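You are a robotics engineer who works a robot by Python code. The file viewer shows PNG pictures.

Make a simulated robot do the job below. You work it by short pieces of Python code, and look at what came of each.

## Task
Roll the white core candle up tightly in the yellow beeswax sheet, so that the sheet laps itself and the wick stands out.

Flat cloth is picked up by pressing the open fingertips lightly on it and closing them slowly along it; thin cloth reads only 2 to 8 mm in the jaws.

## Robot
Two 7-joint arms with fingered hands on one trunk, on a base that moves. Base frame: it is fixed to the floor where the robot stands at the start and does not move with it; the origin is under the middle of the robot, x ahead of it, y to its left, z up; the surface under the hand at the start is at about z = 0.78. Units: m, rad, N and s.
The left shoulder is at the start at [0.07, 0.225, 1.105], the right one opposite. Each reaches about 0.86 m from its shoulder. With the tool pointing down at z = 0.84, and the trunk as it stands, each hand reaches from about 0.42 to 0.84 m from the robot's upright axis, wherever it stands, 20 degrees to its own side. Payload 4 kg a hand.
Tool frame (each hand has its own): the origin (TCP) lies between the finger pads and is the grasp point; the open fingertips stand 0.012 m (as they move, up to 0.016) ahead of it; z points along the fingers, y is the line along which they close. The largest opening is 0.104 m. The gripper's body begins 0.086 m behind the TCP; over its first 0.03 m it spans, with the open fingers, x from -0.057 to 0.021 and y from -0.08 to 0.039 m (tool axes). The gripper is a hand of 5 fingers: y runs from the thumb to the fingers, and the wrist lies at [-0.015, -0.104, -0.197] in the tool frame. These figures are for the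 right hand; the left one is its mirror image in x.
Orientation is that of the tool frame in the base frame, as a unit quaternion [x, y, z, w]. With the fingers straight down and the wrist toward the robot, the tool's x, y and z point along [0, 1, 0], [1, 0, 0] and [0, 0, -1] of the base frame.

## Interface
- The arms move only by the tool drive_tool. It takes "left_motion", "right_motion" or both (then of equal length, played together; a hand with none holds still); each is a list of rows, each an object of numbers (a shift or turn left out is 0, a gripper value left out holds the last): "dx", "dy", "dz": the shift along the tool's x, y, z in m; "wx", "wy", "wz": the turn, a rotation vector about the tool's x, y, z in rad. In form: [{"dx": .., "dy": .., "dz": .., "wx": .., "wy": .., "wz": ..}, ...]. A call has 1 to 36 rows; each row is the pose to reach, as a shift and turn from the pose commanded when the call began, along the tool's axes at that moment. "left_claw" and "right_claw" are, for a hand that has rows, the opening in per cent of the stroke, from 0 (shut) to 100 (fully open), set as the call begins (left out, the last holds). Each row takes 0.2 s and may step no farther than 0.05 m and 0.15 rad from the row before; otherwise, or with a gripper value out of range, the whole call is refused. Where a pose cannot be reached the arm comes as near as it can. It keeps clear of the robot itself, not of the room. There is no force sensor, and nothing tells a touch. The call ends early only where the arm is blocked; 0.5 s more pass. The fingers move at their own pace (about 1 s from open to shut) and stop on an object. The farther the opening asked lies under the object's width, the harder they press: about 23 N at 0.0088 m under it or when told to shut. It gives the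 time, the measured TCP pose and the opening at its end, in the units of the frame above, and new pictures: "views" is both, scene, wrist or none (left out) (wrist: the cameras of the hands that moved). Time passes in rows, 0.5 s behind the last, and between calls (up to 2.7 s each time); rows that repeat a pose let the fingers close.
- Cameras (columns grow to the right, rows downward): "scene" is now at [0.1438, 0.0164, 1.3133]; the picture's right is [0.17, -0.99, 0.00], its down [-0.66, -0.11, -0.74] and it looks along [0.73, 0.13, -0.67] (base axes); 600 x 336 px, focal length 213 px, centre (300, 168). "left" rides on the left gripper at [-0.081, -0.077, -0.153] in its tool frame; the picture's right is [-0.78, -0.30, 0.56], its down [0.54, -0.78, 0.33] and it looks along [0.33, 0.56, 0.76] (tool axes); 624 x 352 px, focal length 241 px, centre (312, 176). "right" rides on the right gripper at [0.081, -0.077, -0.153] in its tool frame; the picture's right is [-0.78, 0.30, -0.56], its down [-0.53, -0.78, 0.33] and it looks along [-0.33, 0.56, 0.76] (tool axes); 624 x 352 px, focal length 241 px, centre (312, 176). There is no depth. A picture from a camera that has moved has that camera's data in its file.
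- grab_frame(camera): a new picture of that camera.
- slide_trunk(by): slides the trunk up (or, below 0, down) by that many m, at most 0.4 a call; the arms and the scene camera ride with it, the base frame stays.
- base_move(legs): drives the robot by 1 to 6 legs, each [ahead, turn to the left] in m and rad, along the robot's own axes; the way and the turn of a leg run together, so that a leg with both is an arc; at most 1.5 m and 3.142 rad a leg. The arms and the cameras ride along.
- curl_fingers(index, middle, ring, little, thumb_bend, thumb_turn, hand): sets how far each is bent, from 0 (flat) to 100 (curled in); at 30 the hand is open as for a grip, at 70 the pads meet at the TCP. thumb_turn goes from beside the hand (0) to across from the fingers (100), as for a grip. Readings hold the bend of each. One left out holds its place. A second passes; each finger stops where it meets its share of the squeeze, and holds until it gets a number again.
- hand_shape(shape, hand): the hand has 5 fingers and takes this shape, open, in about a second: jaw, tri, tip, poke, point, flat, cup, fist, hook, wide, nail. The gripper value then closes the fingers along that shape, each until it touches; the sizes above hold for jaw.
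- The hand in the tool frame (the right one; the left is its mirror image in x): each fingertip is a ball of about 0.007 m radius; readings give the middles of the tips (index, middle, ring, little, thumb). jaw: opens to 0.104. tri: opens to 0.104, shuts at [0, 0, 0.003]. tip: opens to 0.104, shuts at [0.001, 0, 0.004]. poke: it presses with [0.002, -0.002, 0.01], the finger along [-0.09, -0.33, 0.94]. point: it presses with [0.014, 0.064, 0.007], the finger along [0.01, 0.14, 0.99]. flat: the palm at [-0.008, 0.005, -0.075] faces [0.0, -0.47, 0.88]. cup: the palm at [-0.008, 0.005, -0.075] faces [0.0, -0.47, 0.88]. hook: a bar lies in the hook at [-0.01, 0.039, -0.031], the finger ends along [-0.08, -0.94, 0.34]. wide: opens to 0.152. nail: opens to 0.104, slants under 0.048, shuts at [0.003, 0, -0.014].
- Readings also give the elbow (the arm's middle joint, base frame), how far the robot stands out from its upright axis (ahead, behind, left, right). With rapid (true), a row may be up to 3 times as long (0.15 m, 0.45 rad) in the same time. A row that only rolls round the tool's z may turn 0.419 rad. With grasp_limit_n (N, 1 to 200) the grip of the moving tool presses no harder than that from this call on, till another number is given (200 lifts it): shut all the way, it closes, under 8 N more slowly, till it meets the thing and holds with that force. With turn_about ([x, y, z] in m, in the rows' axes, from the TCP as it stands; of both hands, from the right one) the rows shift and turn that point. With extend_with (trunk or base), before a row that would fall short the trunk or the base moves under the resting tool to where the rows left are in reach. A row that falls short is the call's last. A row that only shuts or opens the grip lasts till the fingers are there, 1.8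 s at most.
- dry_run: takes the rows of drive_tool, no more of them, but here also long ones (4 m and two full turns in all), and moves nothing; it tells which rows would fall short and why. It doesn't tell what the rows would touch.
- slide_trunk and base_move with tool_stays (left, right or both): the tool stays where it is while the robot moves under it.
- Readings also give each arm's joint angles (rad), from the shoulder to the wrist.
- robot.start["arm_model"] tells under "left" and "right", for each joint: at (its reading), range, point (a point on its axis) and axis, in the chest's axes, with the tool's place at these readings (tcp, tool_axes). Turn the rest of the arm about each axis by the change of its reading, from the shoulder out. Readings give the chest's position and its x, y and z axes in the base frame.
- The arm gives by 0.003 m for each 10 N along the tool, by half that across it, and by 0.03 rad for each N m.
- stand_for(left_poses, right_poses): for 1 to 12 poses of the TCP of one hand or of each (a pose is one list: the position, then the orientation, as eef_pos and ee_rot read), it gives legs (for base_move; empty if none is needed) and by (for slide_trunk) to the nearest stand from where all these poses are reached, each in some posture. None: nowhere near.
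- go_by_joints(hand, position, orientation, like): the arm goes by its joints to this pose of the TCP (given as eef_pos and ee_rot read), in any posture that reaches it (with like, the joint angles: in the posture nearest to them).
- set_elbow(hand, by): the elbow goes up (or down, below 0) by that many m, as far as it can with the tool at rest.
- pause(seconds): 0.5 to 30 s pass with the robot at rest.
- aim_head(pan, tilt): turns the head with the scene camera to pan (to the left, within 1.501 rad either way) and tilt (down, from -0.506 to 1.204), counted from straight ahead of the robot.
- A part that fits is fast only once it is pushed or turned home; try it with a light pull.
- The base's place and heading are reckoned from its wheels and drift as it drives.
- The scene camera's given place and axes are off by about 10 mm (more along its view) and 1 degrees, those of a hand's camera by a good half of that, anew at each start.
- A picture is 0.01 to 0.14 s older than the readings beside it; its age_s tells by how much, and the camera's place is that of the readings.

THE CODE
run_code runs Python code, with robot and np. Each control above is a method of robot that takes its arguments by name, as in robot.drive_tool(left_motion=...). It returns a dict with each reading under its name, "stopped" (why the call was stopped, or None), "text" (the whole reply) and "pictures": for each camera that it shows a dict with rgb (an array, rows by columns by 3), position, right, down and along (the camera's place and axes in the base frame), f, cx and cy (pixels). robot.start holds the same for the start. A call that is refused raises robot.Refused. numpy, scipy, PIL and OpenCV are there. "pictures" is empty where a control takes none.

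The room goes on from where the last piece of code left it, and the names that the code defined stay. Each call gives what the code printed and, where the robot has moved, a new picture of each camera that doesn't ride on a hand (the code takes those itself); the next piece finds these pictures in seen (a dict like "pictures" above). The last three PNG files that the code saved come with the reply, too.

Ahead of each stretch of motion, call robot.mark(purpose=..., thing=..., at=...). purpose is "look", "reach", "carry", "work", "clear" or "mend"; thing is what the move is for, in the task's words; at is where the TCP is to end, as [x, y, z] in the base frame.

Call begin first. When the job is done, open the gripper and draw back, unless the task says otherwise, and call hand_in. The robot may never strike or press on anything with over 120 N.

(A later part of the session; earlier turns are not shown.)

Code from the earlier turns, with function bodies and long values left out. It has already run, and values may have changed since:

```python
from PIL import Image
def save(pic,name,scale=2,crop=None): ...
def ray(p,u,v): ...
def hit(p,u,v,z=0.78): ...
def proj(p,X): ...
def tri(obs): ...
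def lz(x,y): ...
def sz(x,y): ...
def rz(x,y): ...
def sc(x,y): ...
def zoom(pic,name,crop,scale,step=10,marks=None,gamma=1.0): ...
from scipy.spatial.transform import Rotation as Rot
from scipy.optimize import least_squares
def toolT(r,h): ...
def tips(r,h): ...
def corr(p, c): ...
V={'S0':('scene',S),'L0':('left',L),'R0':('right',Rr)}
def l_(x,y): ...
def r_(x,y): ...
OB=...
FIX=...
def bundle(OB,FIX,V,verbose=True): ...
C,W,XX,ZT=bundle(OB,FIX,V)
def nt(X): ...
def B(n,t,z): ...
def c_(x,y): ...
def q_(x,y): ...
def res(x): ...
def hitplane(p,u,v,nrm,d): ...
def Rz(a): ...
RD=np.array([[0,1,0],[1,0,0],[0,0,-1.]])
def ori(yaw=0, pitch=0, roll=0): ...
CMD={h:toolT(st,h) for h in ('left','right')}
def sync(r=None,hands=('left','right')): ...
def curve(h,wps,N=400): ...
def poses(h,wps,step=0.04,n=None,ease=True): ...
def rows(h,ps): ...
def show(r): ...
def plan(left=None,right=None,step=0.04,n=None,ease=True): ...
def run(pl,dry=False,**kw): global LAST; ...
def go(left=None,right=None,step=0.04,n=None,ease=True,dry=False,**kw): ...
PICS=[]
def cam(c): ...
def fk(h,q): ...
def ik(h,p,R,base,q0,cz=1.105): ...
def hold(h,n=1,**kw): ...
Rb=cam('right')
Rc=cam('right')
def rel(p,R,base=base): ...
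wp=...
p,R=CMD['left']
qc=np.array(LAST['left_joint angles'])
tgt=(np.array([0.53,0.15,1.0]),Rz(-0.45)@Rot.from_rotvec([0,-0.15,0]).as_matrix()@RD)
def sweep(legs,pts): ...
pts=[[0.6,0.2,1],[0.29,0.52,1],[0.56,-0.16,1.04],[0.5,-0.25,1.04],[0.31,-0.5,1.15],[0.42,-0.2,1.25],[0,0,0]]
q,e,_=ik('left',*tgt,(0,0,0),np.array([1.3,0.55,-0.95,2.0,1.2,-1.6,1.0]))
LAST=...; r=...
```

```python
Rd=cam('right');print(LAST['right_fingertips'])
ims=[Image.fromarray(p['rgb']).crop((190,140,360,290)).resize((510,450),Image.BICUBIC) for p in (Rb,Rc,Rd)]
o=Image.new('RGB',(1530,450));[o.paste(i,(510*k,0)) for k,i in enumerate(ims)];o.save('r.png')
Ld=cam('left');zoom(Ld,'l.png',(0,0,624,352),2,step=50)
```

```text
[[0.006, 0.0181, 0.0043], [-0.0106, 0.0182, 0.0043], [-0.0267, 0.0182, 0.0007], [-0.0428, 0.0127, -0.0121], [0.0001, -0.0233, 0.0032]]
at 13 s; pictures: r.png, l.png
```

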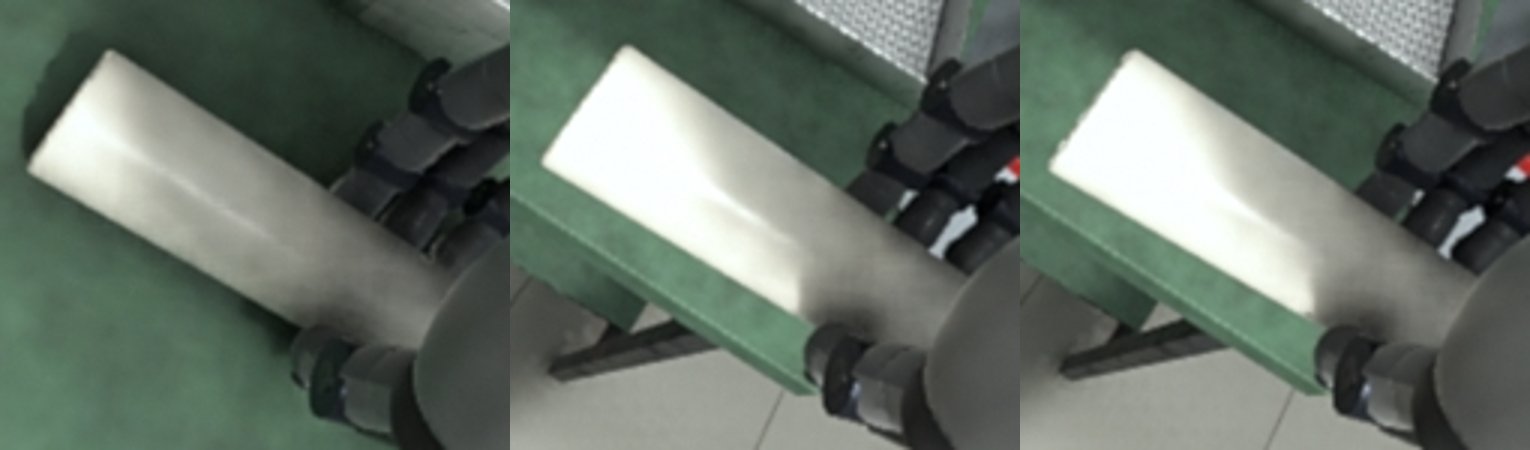

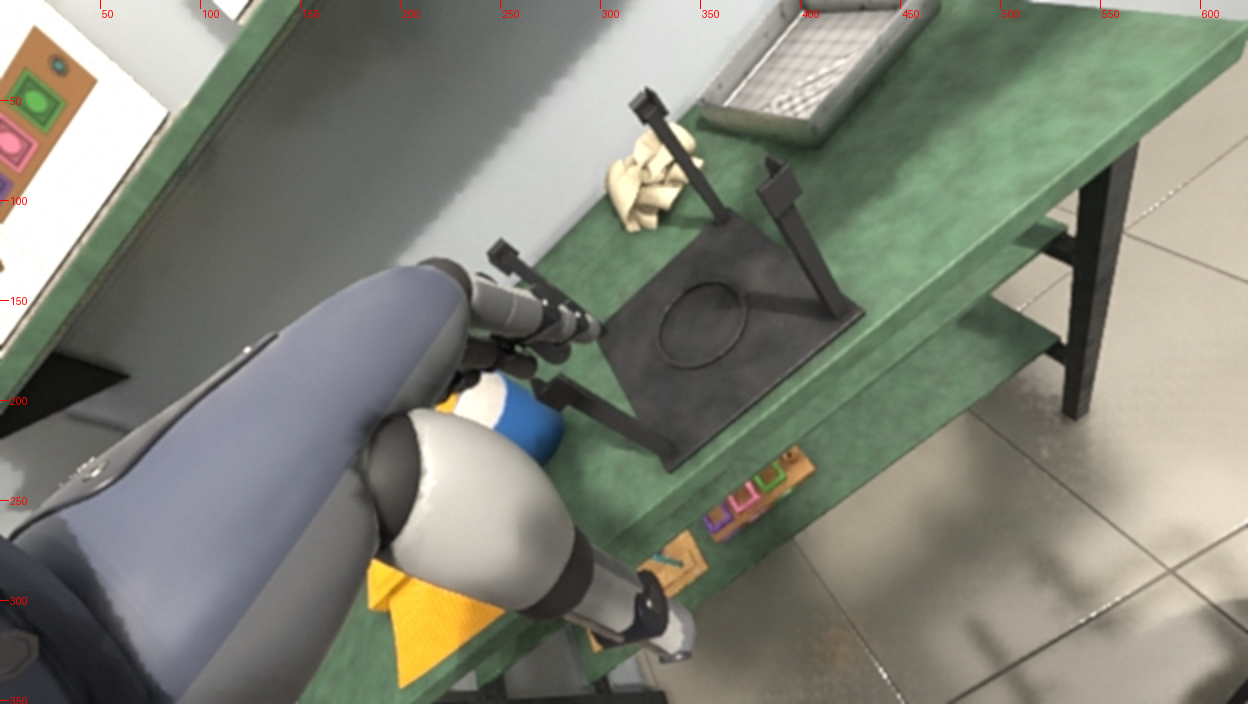

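```python
legs=[[0.09,1.05],[0.25,-0.75]]
sweep(legs,pts)
robot.mark(purpose='carry',thing='white core candle',at=[0.79,0.19,1.04])
r=robot.base_move(legs=legs);LAST=r;sync();show(r);print(r['robot x, y, heading'],r['stands out'])
Se=cam('scene');Le=cam('left');Re=cam('right')
zoom(Le,'l.png',(0,0,624,352),2,step=50,marks=[proj(Le,x) for x in XX.values()])
zoom(Re,'r.png',(0,0,624,352),2,step=50,marks=[proj(Re,x) for x in XX.values()])
zoom(Se,'s.png',(150,50,450,250),4,step=50,marks=[proj(Se,x) for x in XX.values()])
```

```text
end 0.265 0.196 0.3 max n [0.5977 0.1637 0.7595 0.7579 0.734  0.6636 0.2023] max t [0.7828 0.8541 0.5662 0.4852 0.2398 0.4206 0.26  ]
t 18.5 stopped None
left nt [0.5853 0.6568 1.0004] err [0. 0. 0.] ang 0.0 open 0.1035 bend [30.0, 30.0, 30.0, 30.0, 30.0, 97.0] elbow [0.2119 0.8001 1.0435] q [1.227, 0.873, -0.901, 2.096, 1.087, -1.388, 0.632]
right nt [0.722  0.3744 1.0397] err [0. 0. 0.] ang 0.0 open 0.0235 bend [62.0, 63.0, 63.0, 67.0, 58.0, 100.0] elbow [0.7085 0.034  1.1504] q [1.731, 0.789, -1.314, 2.087, -1.937, 1.749, -1.768]
[0.2703, 0.1911, 0.273] [0.607, 0.27, 0.545, 0.516]
at 19 s; pictures: scene, l.png, r.png, s.png
```

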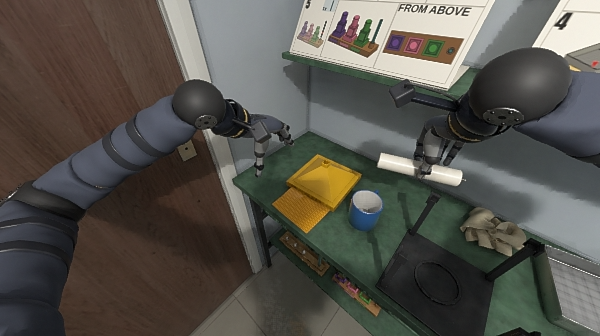

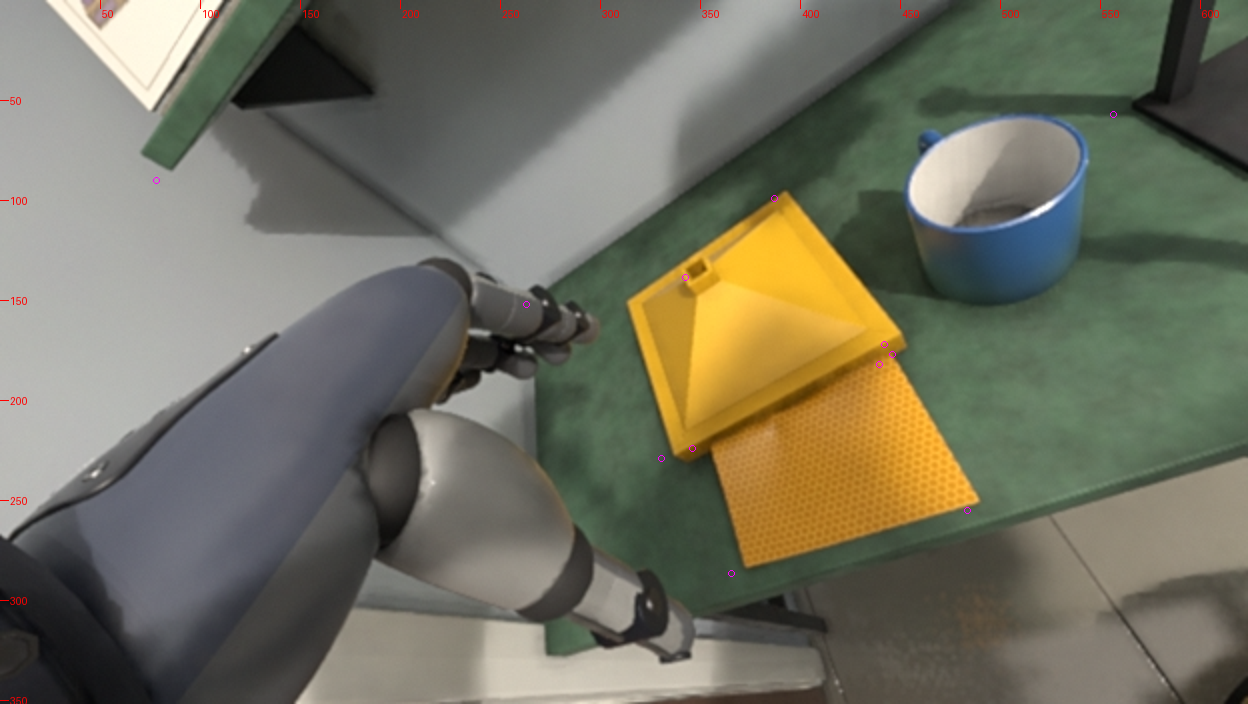

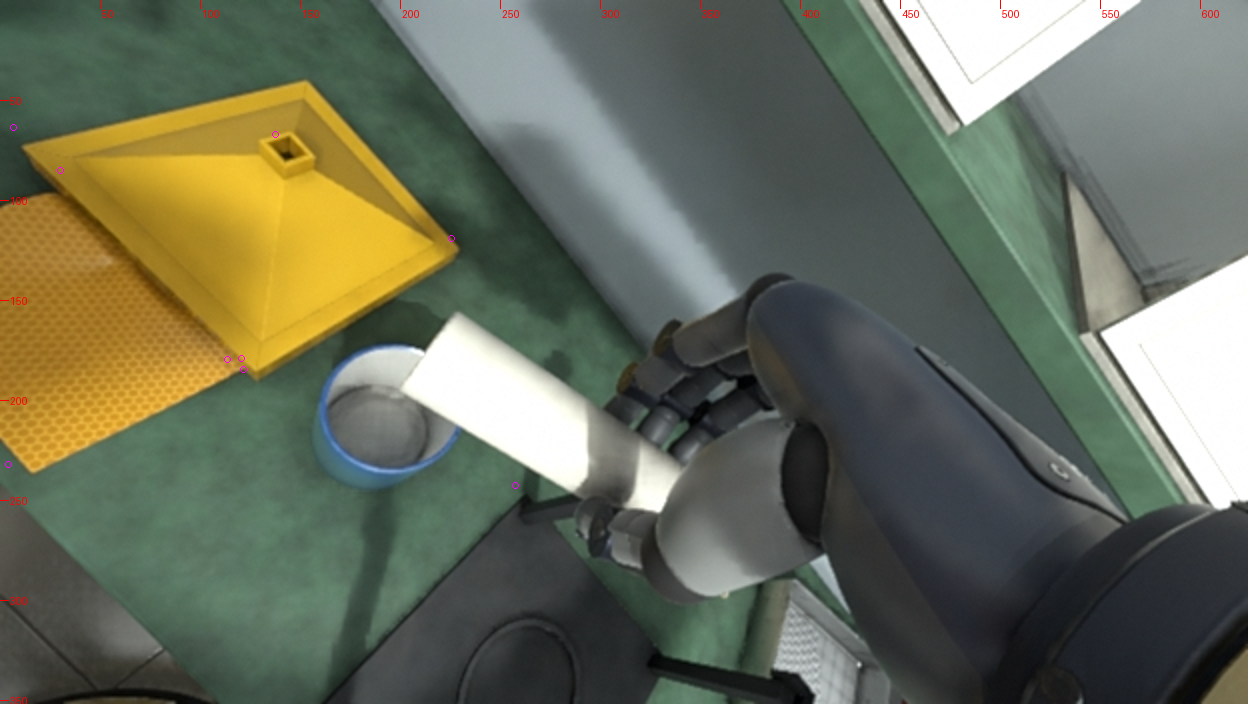

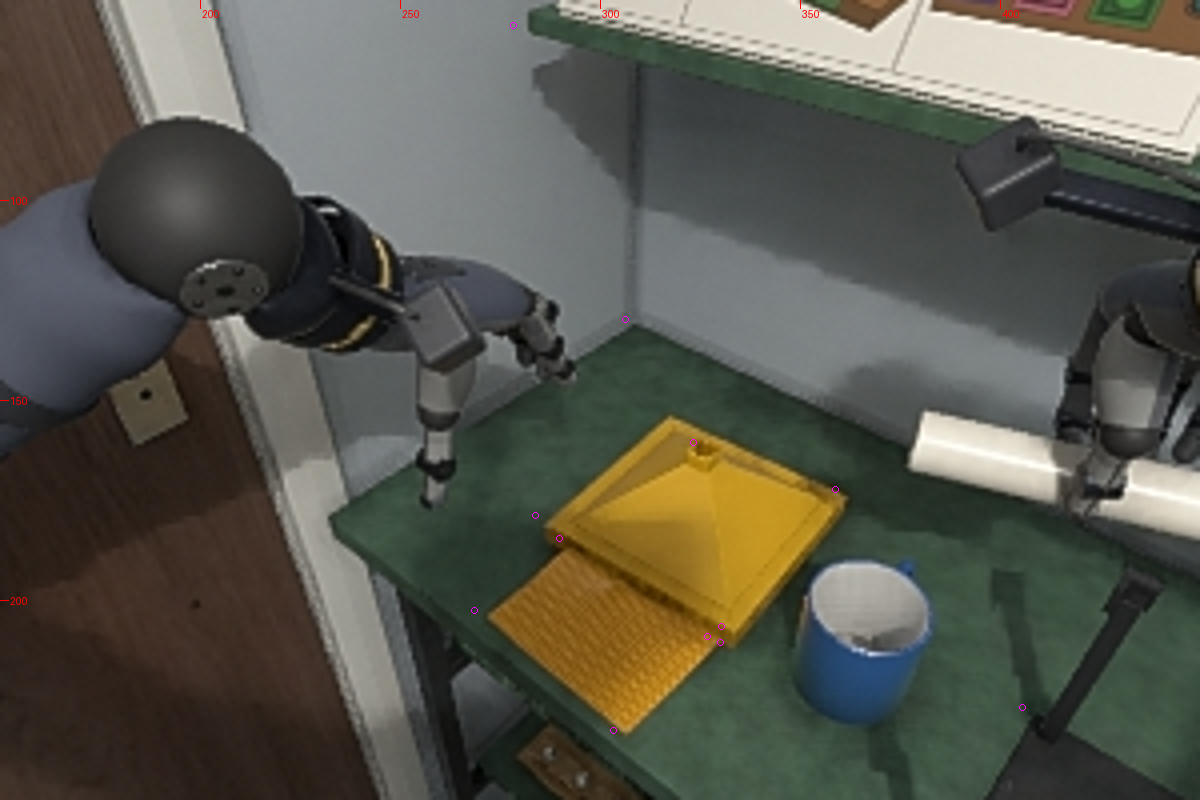

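```python
zoom(Le,'l.png',(305,85,500,295),6,step=10)
zoom(Re,'r.png',(0,30,240,245),5,step=10)
zoom(Se,'s.png',(260,145,370,240),11,step=10)
```

```text
at 19 s; pictures: l.png, r.png, s.png
```

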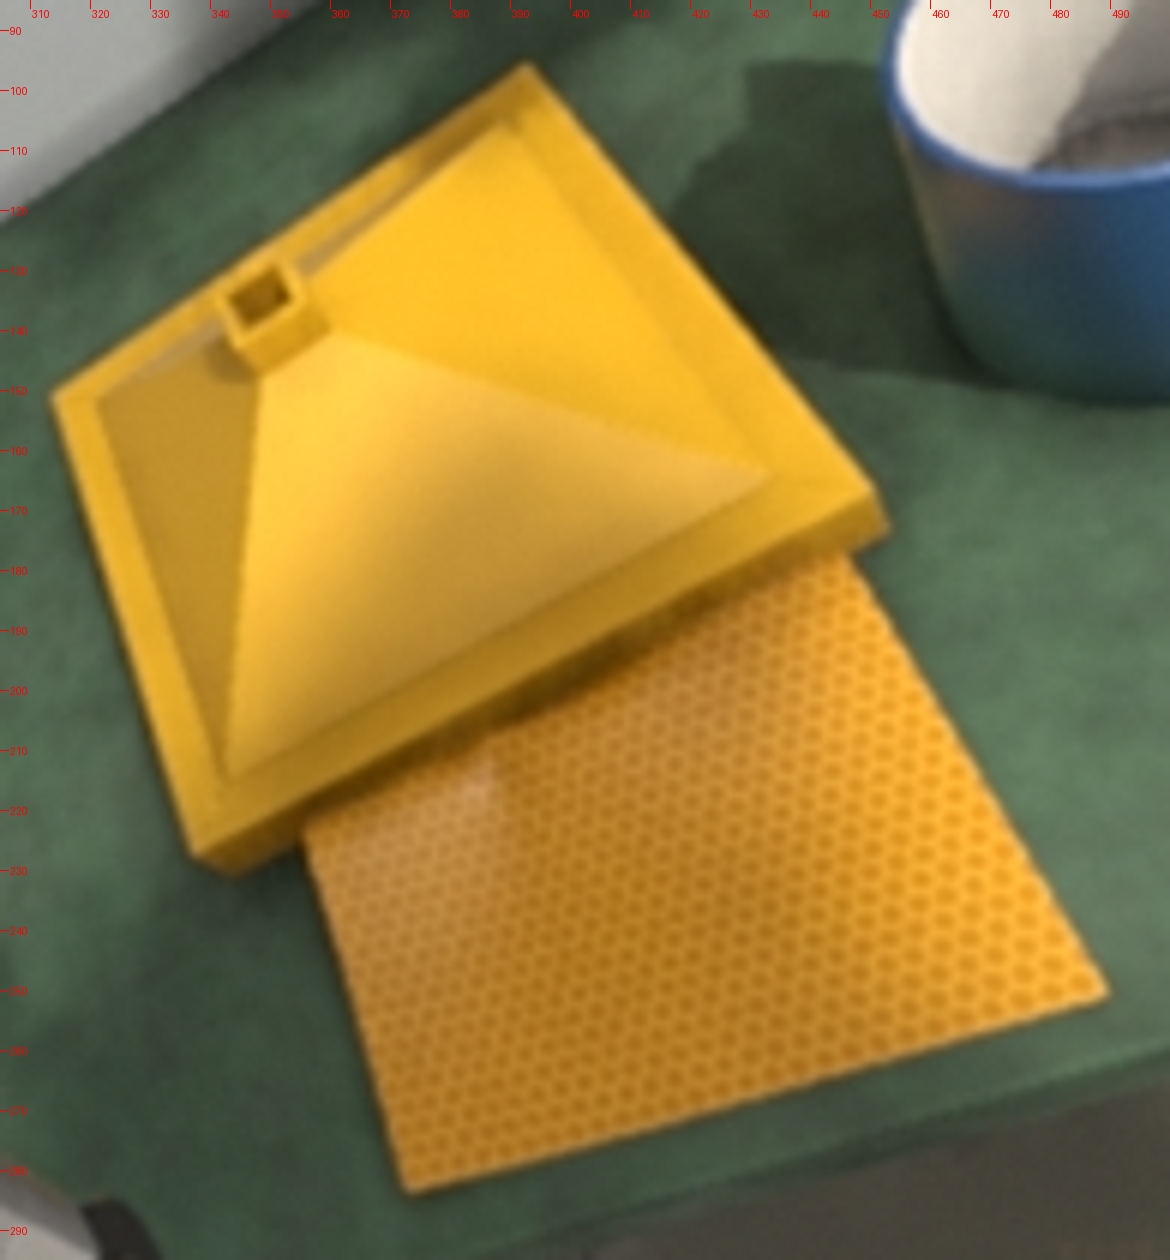

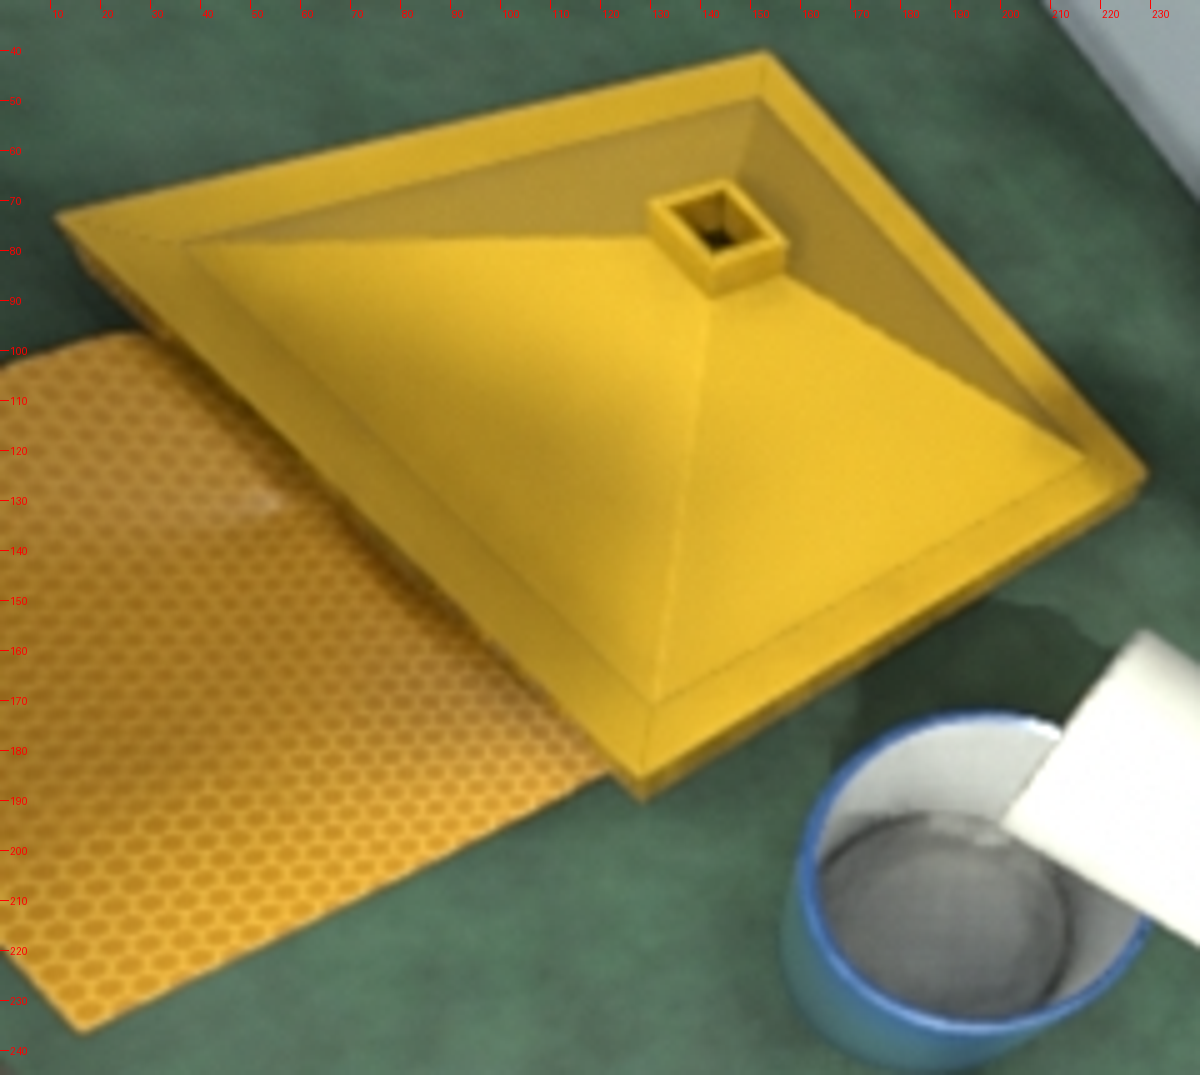

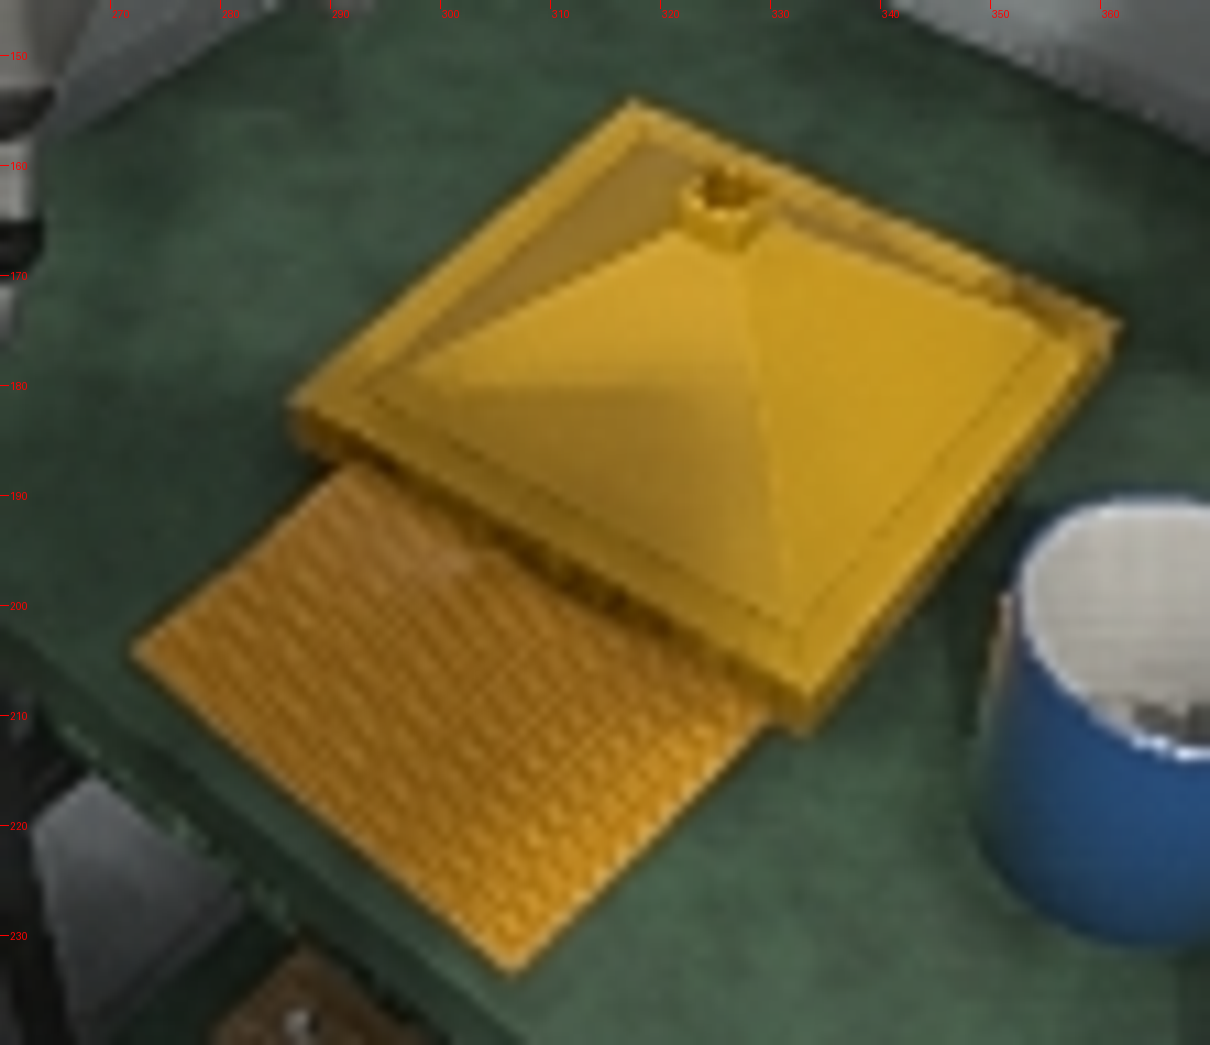

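```python
V2=dict(V);V2.update({'L1':PICS[Le['id']],'R1':PICS[Re['id']],'S1':PICS[Se['id']]})
def l1(x,y): return ('L1',305+x/6,85+y/6)
def r1(x,y): return ('R1',x/5,30+y/5)
def s1(x,y): return ('S1',260+x/11,145+y/11)
OB2=dict(OB)
NEW={'shNL':([l1(405,1195),s1(128,655)],0.002),
'shNR':([l1(1111,992),r1(80,1035),s1(512,978)],0.002),
'shFL':([l1(302,830),s1(343,463)],None),
'shFR':([l1(848,552),r1(610,772),s1(768,720)],0.002),
'fNLt':([l1(190,853),r1(53,216),s1(284,403)],None),
'fNRt':([l1(874,488),r1(642,776),s1(806,702)],None),
'fNRb':([l1(891,529),r1(642,802),s1(804,738)],0.0),
'fFRt':([l1(528,60),r1(1150,472),s1(1125,322)],None),
'fFLt':([l1(50,397),r1(768,48),s1(633,96)],None),
'spout':([l1(259,295),r1(716,219),s1(722,187)],None),
'spNL':([l1(238,340),r1(648,203)],None),
'spNR':([l1(309,297),r1(710,262)],None),
'spFR':([l1(281,254),r1(790,240)],None),
'spFL':([l1(212,295),r1(728,179)],None),
'spNRb':([l1(331,330),r1(712,298)],None),
'stFL':([('L1',565.8,52)],0.003),
}
NEW.pop('stFL')
for k,v in NEW.items(): OB2['n'+k]=v
C,W,X2,ZT=bundle(OB2,FIX,V2,verbose=True)
for k in NEW: print(k,nt(X2['n'+k]))
```

```text
cost 17.285178494034962 table 0.7826117927014931
scene [ 0.002  -0.0018 -0.0025  0.0092 -0.0166 -0.0029]
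left [ 0.0038 -0.0006  0.0034  0.001   0.0109  0.005 ]
right [ 0.0015 -0.0034  0.0006  0.0074  0.0009  0.0052]
shNL [0.7506 0.5269 0.7845] [(0.1, -0.2), (-0.3, -0.0)]
shNR [0.7016 0.38   0.7845] [(0.2, -0.1), (-0.3, -0.2)]
shFL [0.8513 0.5039 0.7848] [(-0.3, 0.1), (0.7, 0.5)]
shFR [0.8081 0.3501 0.7846] [(0.0, 0.0), (-0.1, -0.3), (-0.0, 0.1)]
fNLt [0.8518 0.5271 0.8015] [(0.1, 0.1), (0.1, -0.2)]
fNRt [0.8102 0.3405 0.7997] [(-0.8, -0.5), (-0.4, -0.1), (-0.1, 0.4)]
fNRb [0.8085 0.3389 0.7823] [(0.3, -0.2), (0.3, 0.2), (-0.1, -0.3)]
fFRt [0.9953 0.3012 0.804 ] [(0.0, 0.0), (0.0, -0.1)]
spout [0.9213 0.412  0.8737] [(-0.0, -0.0), (-0.0, 0.1)]
stNL [0.6494 0.1777 0.7859] [(-0.7, -0.1), (0.3, -0.2), (0.3, 0.8)]
stNR [ 0.5958 -0.0188  0.7858] [(-0.4, 0.2), (0.2, -0.1), (0.1, 0.1)]
stFL [0.846  0.1234 0.7857] [(0.2, 0.3), (-0.1, -0.0)]
tFL [1.2082 0.6057 0.7826] [(-0.3, -0.1), (0.1, -0.1)]
shelfL [0.9939 0.6026 1.1509] [(0.0, 0.1), (-0.0, -0.0)]
nshNL [0.749  0.5159 0.7846] [(0.1, -0.2), (-0.6, -0.0)]
nshNR [0.7033 0.3706 0.7844] [(0.3, -0.2), (-0.1, -0.2), (-0.2, -0.0)]
nshFL [0.8328 0.486  0.7999] [(-0.0, 0.2), (0.4, -0.2)]
nshFR [0.8084 0.3387 0.7846] [(-0.3, -0.1), (-0.1, 0.2), (0.3, 0.1)]
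nfNLt [0.8452 0.5143 0.8045] [(0.6, 0.4), (0.1, -0.3), (0.1, -0.6)]
nfNRt [0.8075 0.3279 0.8026] [(-0.3, 0.1), (-0.0, 0.5), (0.6, -0.4)]
nfNRb [0.8069 0.3279 0.7827] [(-0.1, -0.0), (-0.0, -0.1), (0.1, 0.5)]
nfFRt [0.9921 0.2889 0.8052] [(0.2, 0.1), (0.1, -0.1), (-0.3, -0.3)]
nfFLt [1.0335 0.4768 0.8029] [(0.2, -0.1), (0.1, -0.2), (-0.2, 0.2)]
nspout [0.9179 0.401  0.8759] [(-0.1, 0.1), (-0.1, 0.0), (0.5, -0.1)]
nspNL [0.9091 0.4122 0.8767] [(0.3, 0.1), (0.0, -0.3)]
nspNR [0.906  0.3926 0.8757] [(-0.6, -0.1), (-0.1, 0.5)]
nspFR [0.9303 0.3893 0.8708] [(-0.3, -0.1), (-0.0, 0.2)]
nspFL [0.9324 0.4094 0.8737] [(0.4, 0.1), (0.1, -0.3)]
nspNRb [0.9077 0.3931 0.8591] [(-0.1, -0.0), (-0.0, 0.1)]
[(-1.2, -0.1), (0.9, -0.4), (-0.7, -0.3), (0.6, 0.2), (-0.7, -0.9), (-0.3, 0.6), (-0.6, 0.6), (0.9, 0.3), (0.6, 0.3), (0.3, 0.2), (0.2, -0.3)]
shNL [0.5817 0.6991 0.7846]
shNR [0.577  0.5468 0.7844]
shFL [0.6705 0.693  0.7999]
shFR [0.6868 0.5445 0.7846]
fNLt [0.6748 0.7235 0.8045]
fNRt [0.6889 0.5339 0.8026]
fNRb [0.6883 0.5337 0.7827]
fFRt [0.8771 0.5462 0.8052]
fFLt [0.8663 0.7383 0.8029]
spout [0.7754 0.6341 0.8759]
spNL [0.7639 0.6425 0.8767]
spNR [0.7662 0.6228 0.8757]
spFR [0.7905 0.6262 0.8708]
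spFL [0.7871 0.6461 0.8737]
spNRb [0.7678 0.6237 0.8591]
at 19 s; pictures: none, as the robot has not moved
```

```python
RF=ori(0.068,0.13)
robot.mark(purpose='reach',thing='yellow funnel that stands on the beeswax sheet',at=B(0.777,0.632,0.871).tolist())
r=go(left=[(B(0.72,0.636,0.96),RF),(B(0.772,0.632,0.905),RF)],left_claw=45)
Lf=cam('left');Rf=cam('right');Sf=cam('scene')
sp=[X2['n'+k] for k in ('spNL','spNR','spFR','spFL')]
zoom(Lf,'l.png',(240,140,440,320),6,step=10,marks=[proj(Lf,x) for x in sp+list(tips(r,'left'))])
zoom(Rf,'r.png',(60,0,260,140),6,step=10,marks=[proj(Rf,x) for x in sp+list(tips(r,'left'))])
print([nt(x) for x in tips(r,'left')])
```

```text
t 20.4 stopped None
left nt [0.7734 0.6326 0.902 ] err [ 0.0014  0.0006 -0.003 ] ang 0.001 open 0.0472 bend [52.0, 52.0, 52.0, 52.0, 52.0, 100.0] elbow [0.3513 0.7233 1.0075] q [1.215, 0.368, -1.079, 1.4, 0.853, -1.134, 0.438]
right nt [0.7225 0.3742 1.0395] err [ 0.0005 -0.0002 -0.0002] ang 0.0 open 0.0235 bend [62.0, 63.0, 63.0, 67.0, 58.0, 100.0] elbow [0.7069 0.0308 1.1504] q [1.733, 0.789, -1.314, 2.087, -1.937, 1.749, -1.768]
[array([0.8055, 0.6291, 0.9028]), array([0.8041, 0.6447, 0.9023]), array([0.8026, 0.6608, 0.9055]), array([0.8021, 0.678 , 0.9185]), array([0.7428, 0.6304, 0.8952])]
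at 20 s; pictures: scene, l.png, r.png
```

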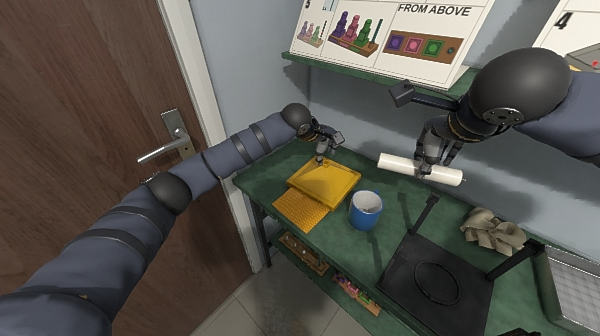

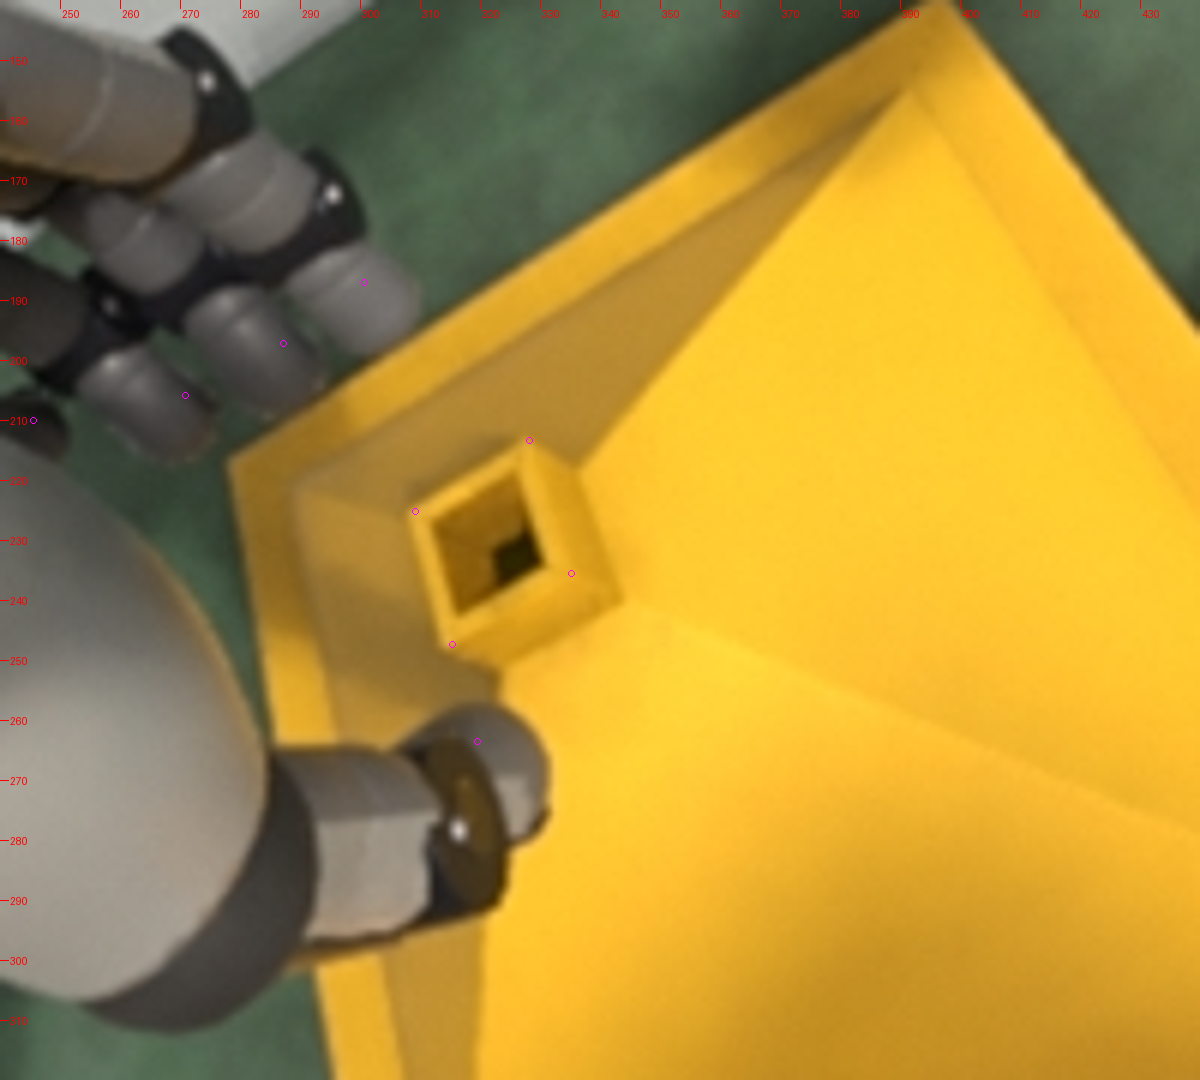

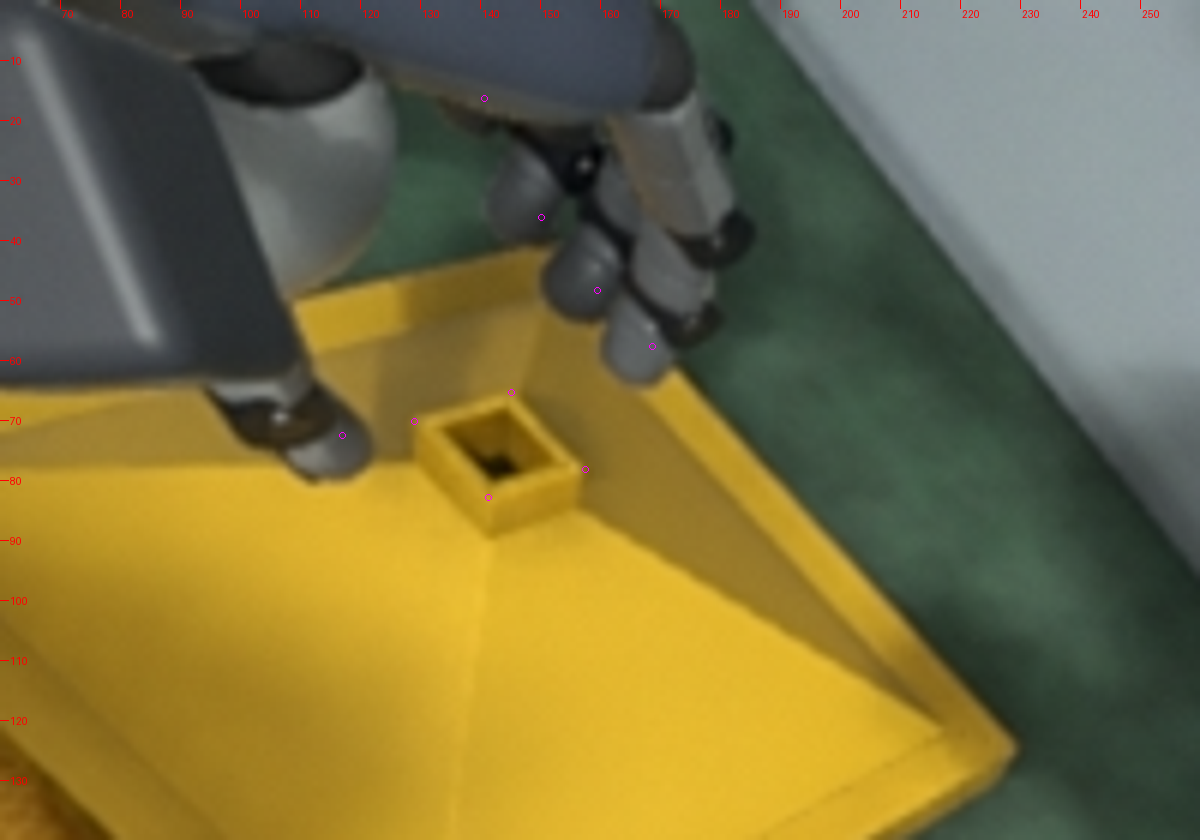

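```python
def lf(x,y): return (Lf,240+x/6,140+y/6)
def rf(x,y): return (Rf,60+x/6,y/6)
for k,o in {'spNL':[lf(442,650),rf(414,426)],'spNR':[lf(568,582),rf(492,497)],'spFR':[lf(527,440),rf(582,467)],'spFL':[lf(405,513),rf(509,395)],'spNRb':[lf(625,602),rf(493,538)],
 'index':[lf(368,302),rf(638,346)],'middle':[lf(272,362),rf(581,282)],'thumb':[lf(482,772),rf(328,440)]}.items():
    X,e=tri(o);print(k,nt(X),e)
```

```text
spNL [0.7717 0.6547 0.8587] [array([0.8, 0.5]), array([ 0.2, -0.6])]
spNR [0.771 0.629 0.865] [array([-0.4, -0.4]), array([-0.2,  0.3])]
spFR [0.7886 0.6249 0.8742] [array([0.1, 0. ]), array([ 0., -0.])]
spFL [0.787  0.6469 0.8735] [array([1.1, 0.2]), array([-0.1, -0.8])]
spNRb [0.7688 0.6253 0.8561] [array([-0.3, -0.5]), array([-0.3,  0.2])]
index [0.8027 0.6297 0.9025] [array([-0.4, -0. ]), array([0.1, 0.3])]
middle [0.8016 0.6466 0.9031] [array([-0.1,  0. ]), array([0., 0.])]
thumb [0.7423 0.6349 0.8882] [array([-0.1, -0.4]), array([-0.3,  0.1])]
at 20 s; pictures: none, as the robot has not moved
```

```python
r=go(left=[(B(0.7768,0.632,0.8735),RF)],step=0.012)
r=hold('left',1,left_claw=0,grasp_limit_n=14)
print([nt(x) for x in tips(r,'left')])
Lg=cam('left');Rg=cam('right')
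zoom(Lg,'l.png',(240,140,440,320),6,step=10)
zoom(Rg,'r.png',(0,0,260,200),4,step=10)
```

```text
t 21.5 stopped None
left nt [0.777  0.6307 0.8723] err [ 0.0002 -0.0013 -0.0012] ang 0.002 open 0.0472 bend [52.0, 52.0, 52.0, 52.0, 52.0, 100.0] elbow [0.3531 0.7185 0.9996] q [1.185, 0.363, -1.115, 1.374, 0.831, -1.072, 0.45]
right nt [0.7226 0.3742 1.0395] err [ 0.0006 -0.0003 -0.0002] ang 0.0 open 0.0235 bend [62.0, 63.0, 63.0, 67.0, 58.0, 100.0] elbow [0.7095 0.0302 1.152 ] q [1.733, 0.789, -1.312, 2.086, -1.936, 1.749, -1.77]
t 23.6 stopped None
left nt [0.7774 0.6309 0.872 ] err [ 0.0006 -0.0011 -0.0015] ang 0.002 open 0.0186 bend [62.0, 61.0, 66.0, 66.0, 64.0, 100.0] elbow [0.3531 0.7185 0.9996] q [1.185, 0.363, -1.115, 1.372, 0.829, -1.07, 0.45]
right nt [0.7233 0.3738 1.0405] err [ 0.0013 -0.0006  0.0008] ang 0.0 open 0.0228 bend [62.0, 62.0, 63.0, 67.0, 58.0, 100.0] elbow [0.7095 0.0302 1.152 ] q [1.733, 0.789, -1.312, 2.086, -1.936, 1.749, -1.77]
[array([0.7964, 0.6263, 0.8701]), array([0.7969, 0.6431, 0.8706]), array([0.789 , 0.6595, 0.8741]), array([0.788 , 0.6756, 0.8856]), array([0.7638, 0.6294, 0.8687])]
at 24 s; pictures: scene, l.png, r.png
```

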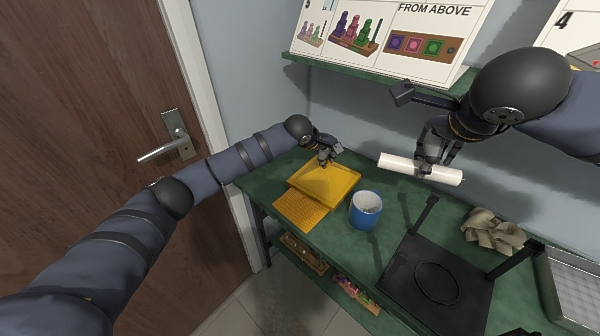

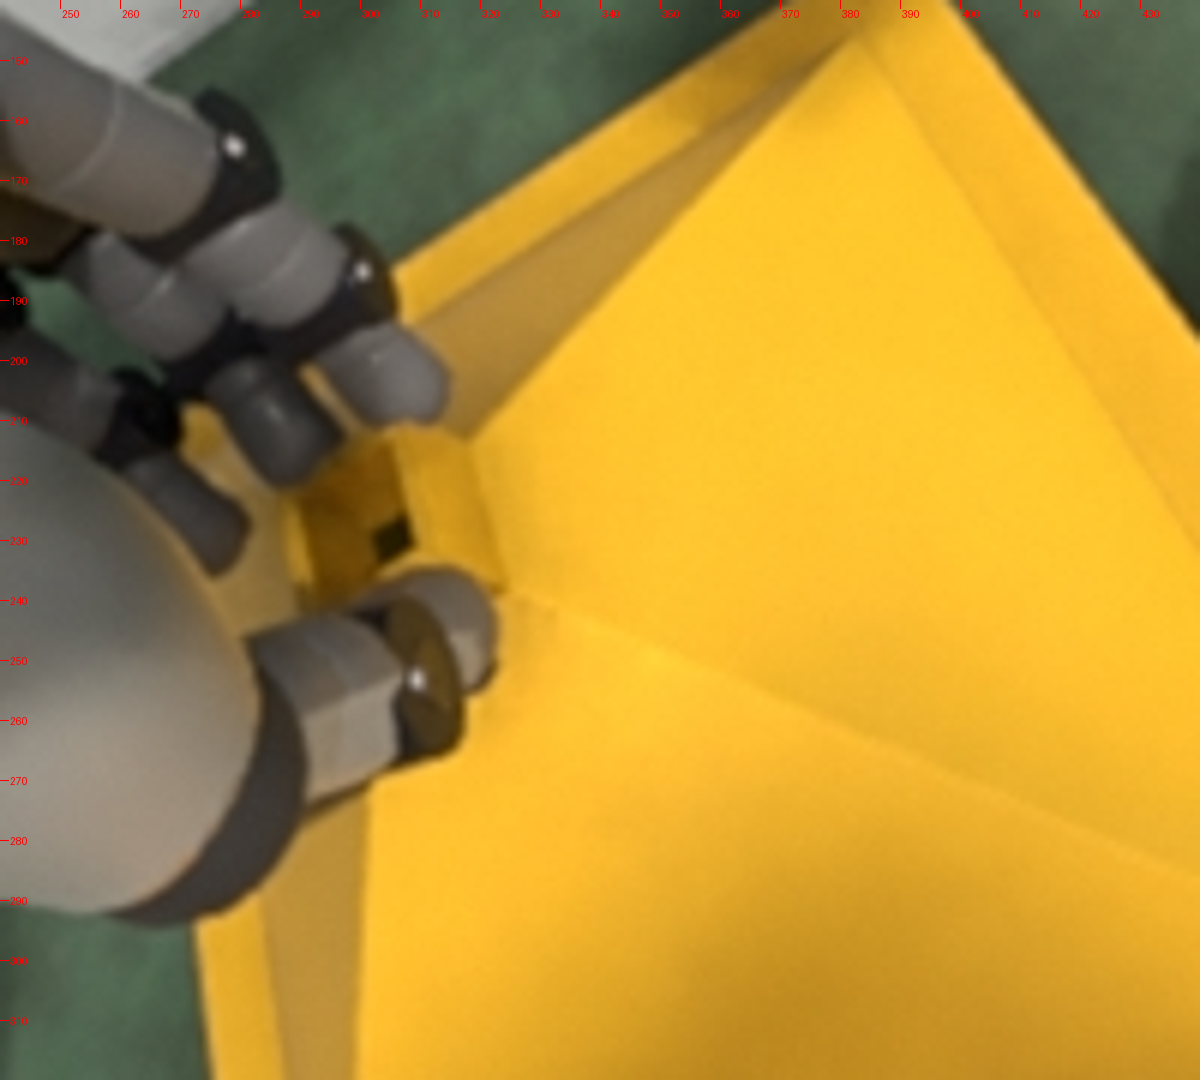

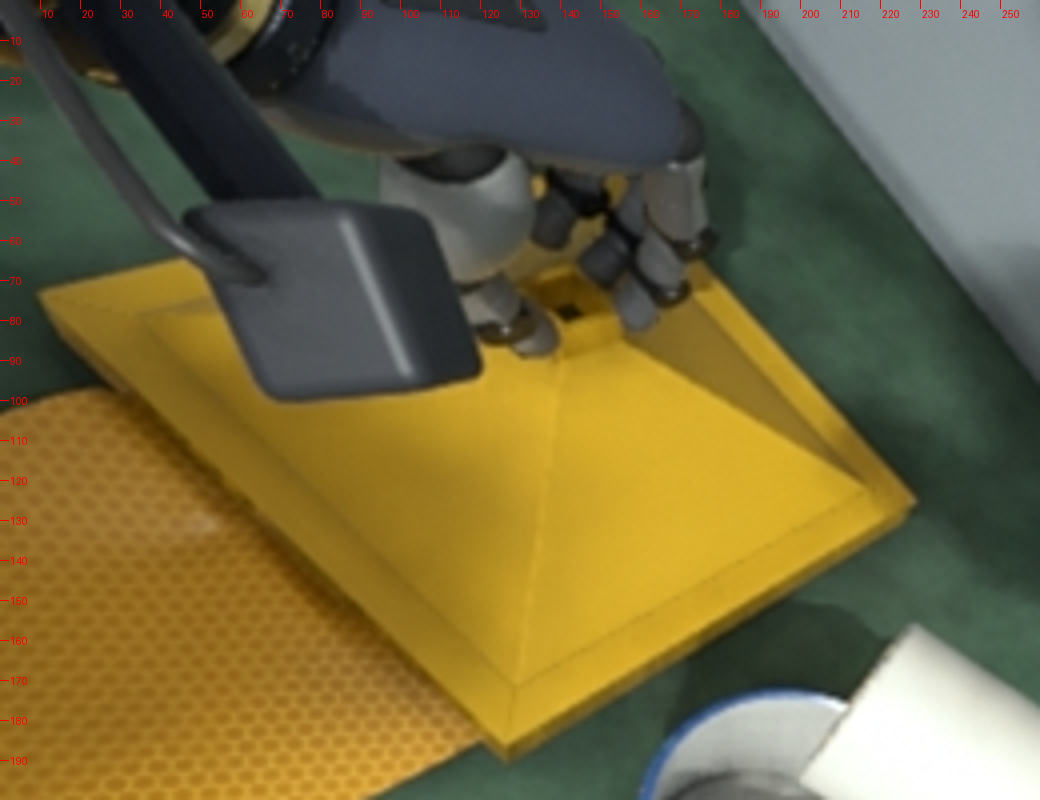

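```python
robot.mark(purpose='carry',thing='yellow funnel, off the beeswax sheet',at=B(0.89,0.632,0.874).tolist())
r=go(left=[(B(0.7768,0.632,0.8955),RF)],step=0.007)
Lg=cam('left');Rg=cam('right');Sg=cam('scene')
zoom(Lg,'l.png',(0,0,624,352),2,step=50)
zoom(Rg,'r.png',(0,0,260,250),4,step=10)
zoom(Sg,'s.png',(260,125,380,240),9,step=10)
```

```text
t 25.0 stopped None
left nt [0.7766 0.6307 0.8952] err [-0.0002 -0.0013 -0.0003] ang 0.002 open 0.0177 bend [62.0, 61.0, 66.0, 66.0, 64.0, 100.0] elbow [0.3577 0.7197 1.0091] q [1.218, 0.361, -1.098, 1.382, 0.852, -1.114, 0.445]
right nt [0.7236 0.374  1.0403] err [ 0.0016 -0.0004  0.0006] ang 0.002 open 0.0228 bend [62.0, 62.0, 63.0, 67.0, 58.0, 100.0] elbow [0.7095 0.0302 1.152 ] q [1.733, 0.789, -1.312, 2.086, -1.936, 1.749, -1.77]
at 25 s; pictures: scene, l.png, r.png, s.png
```

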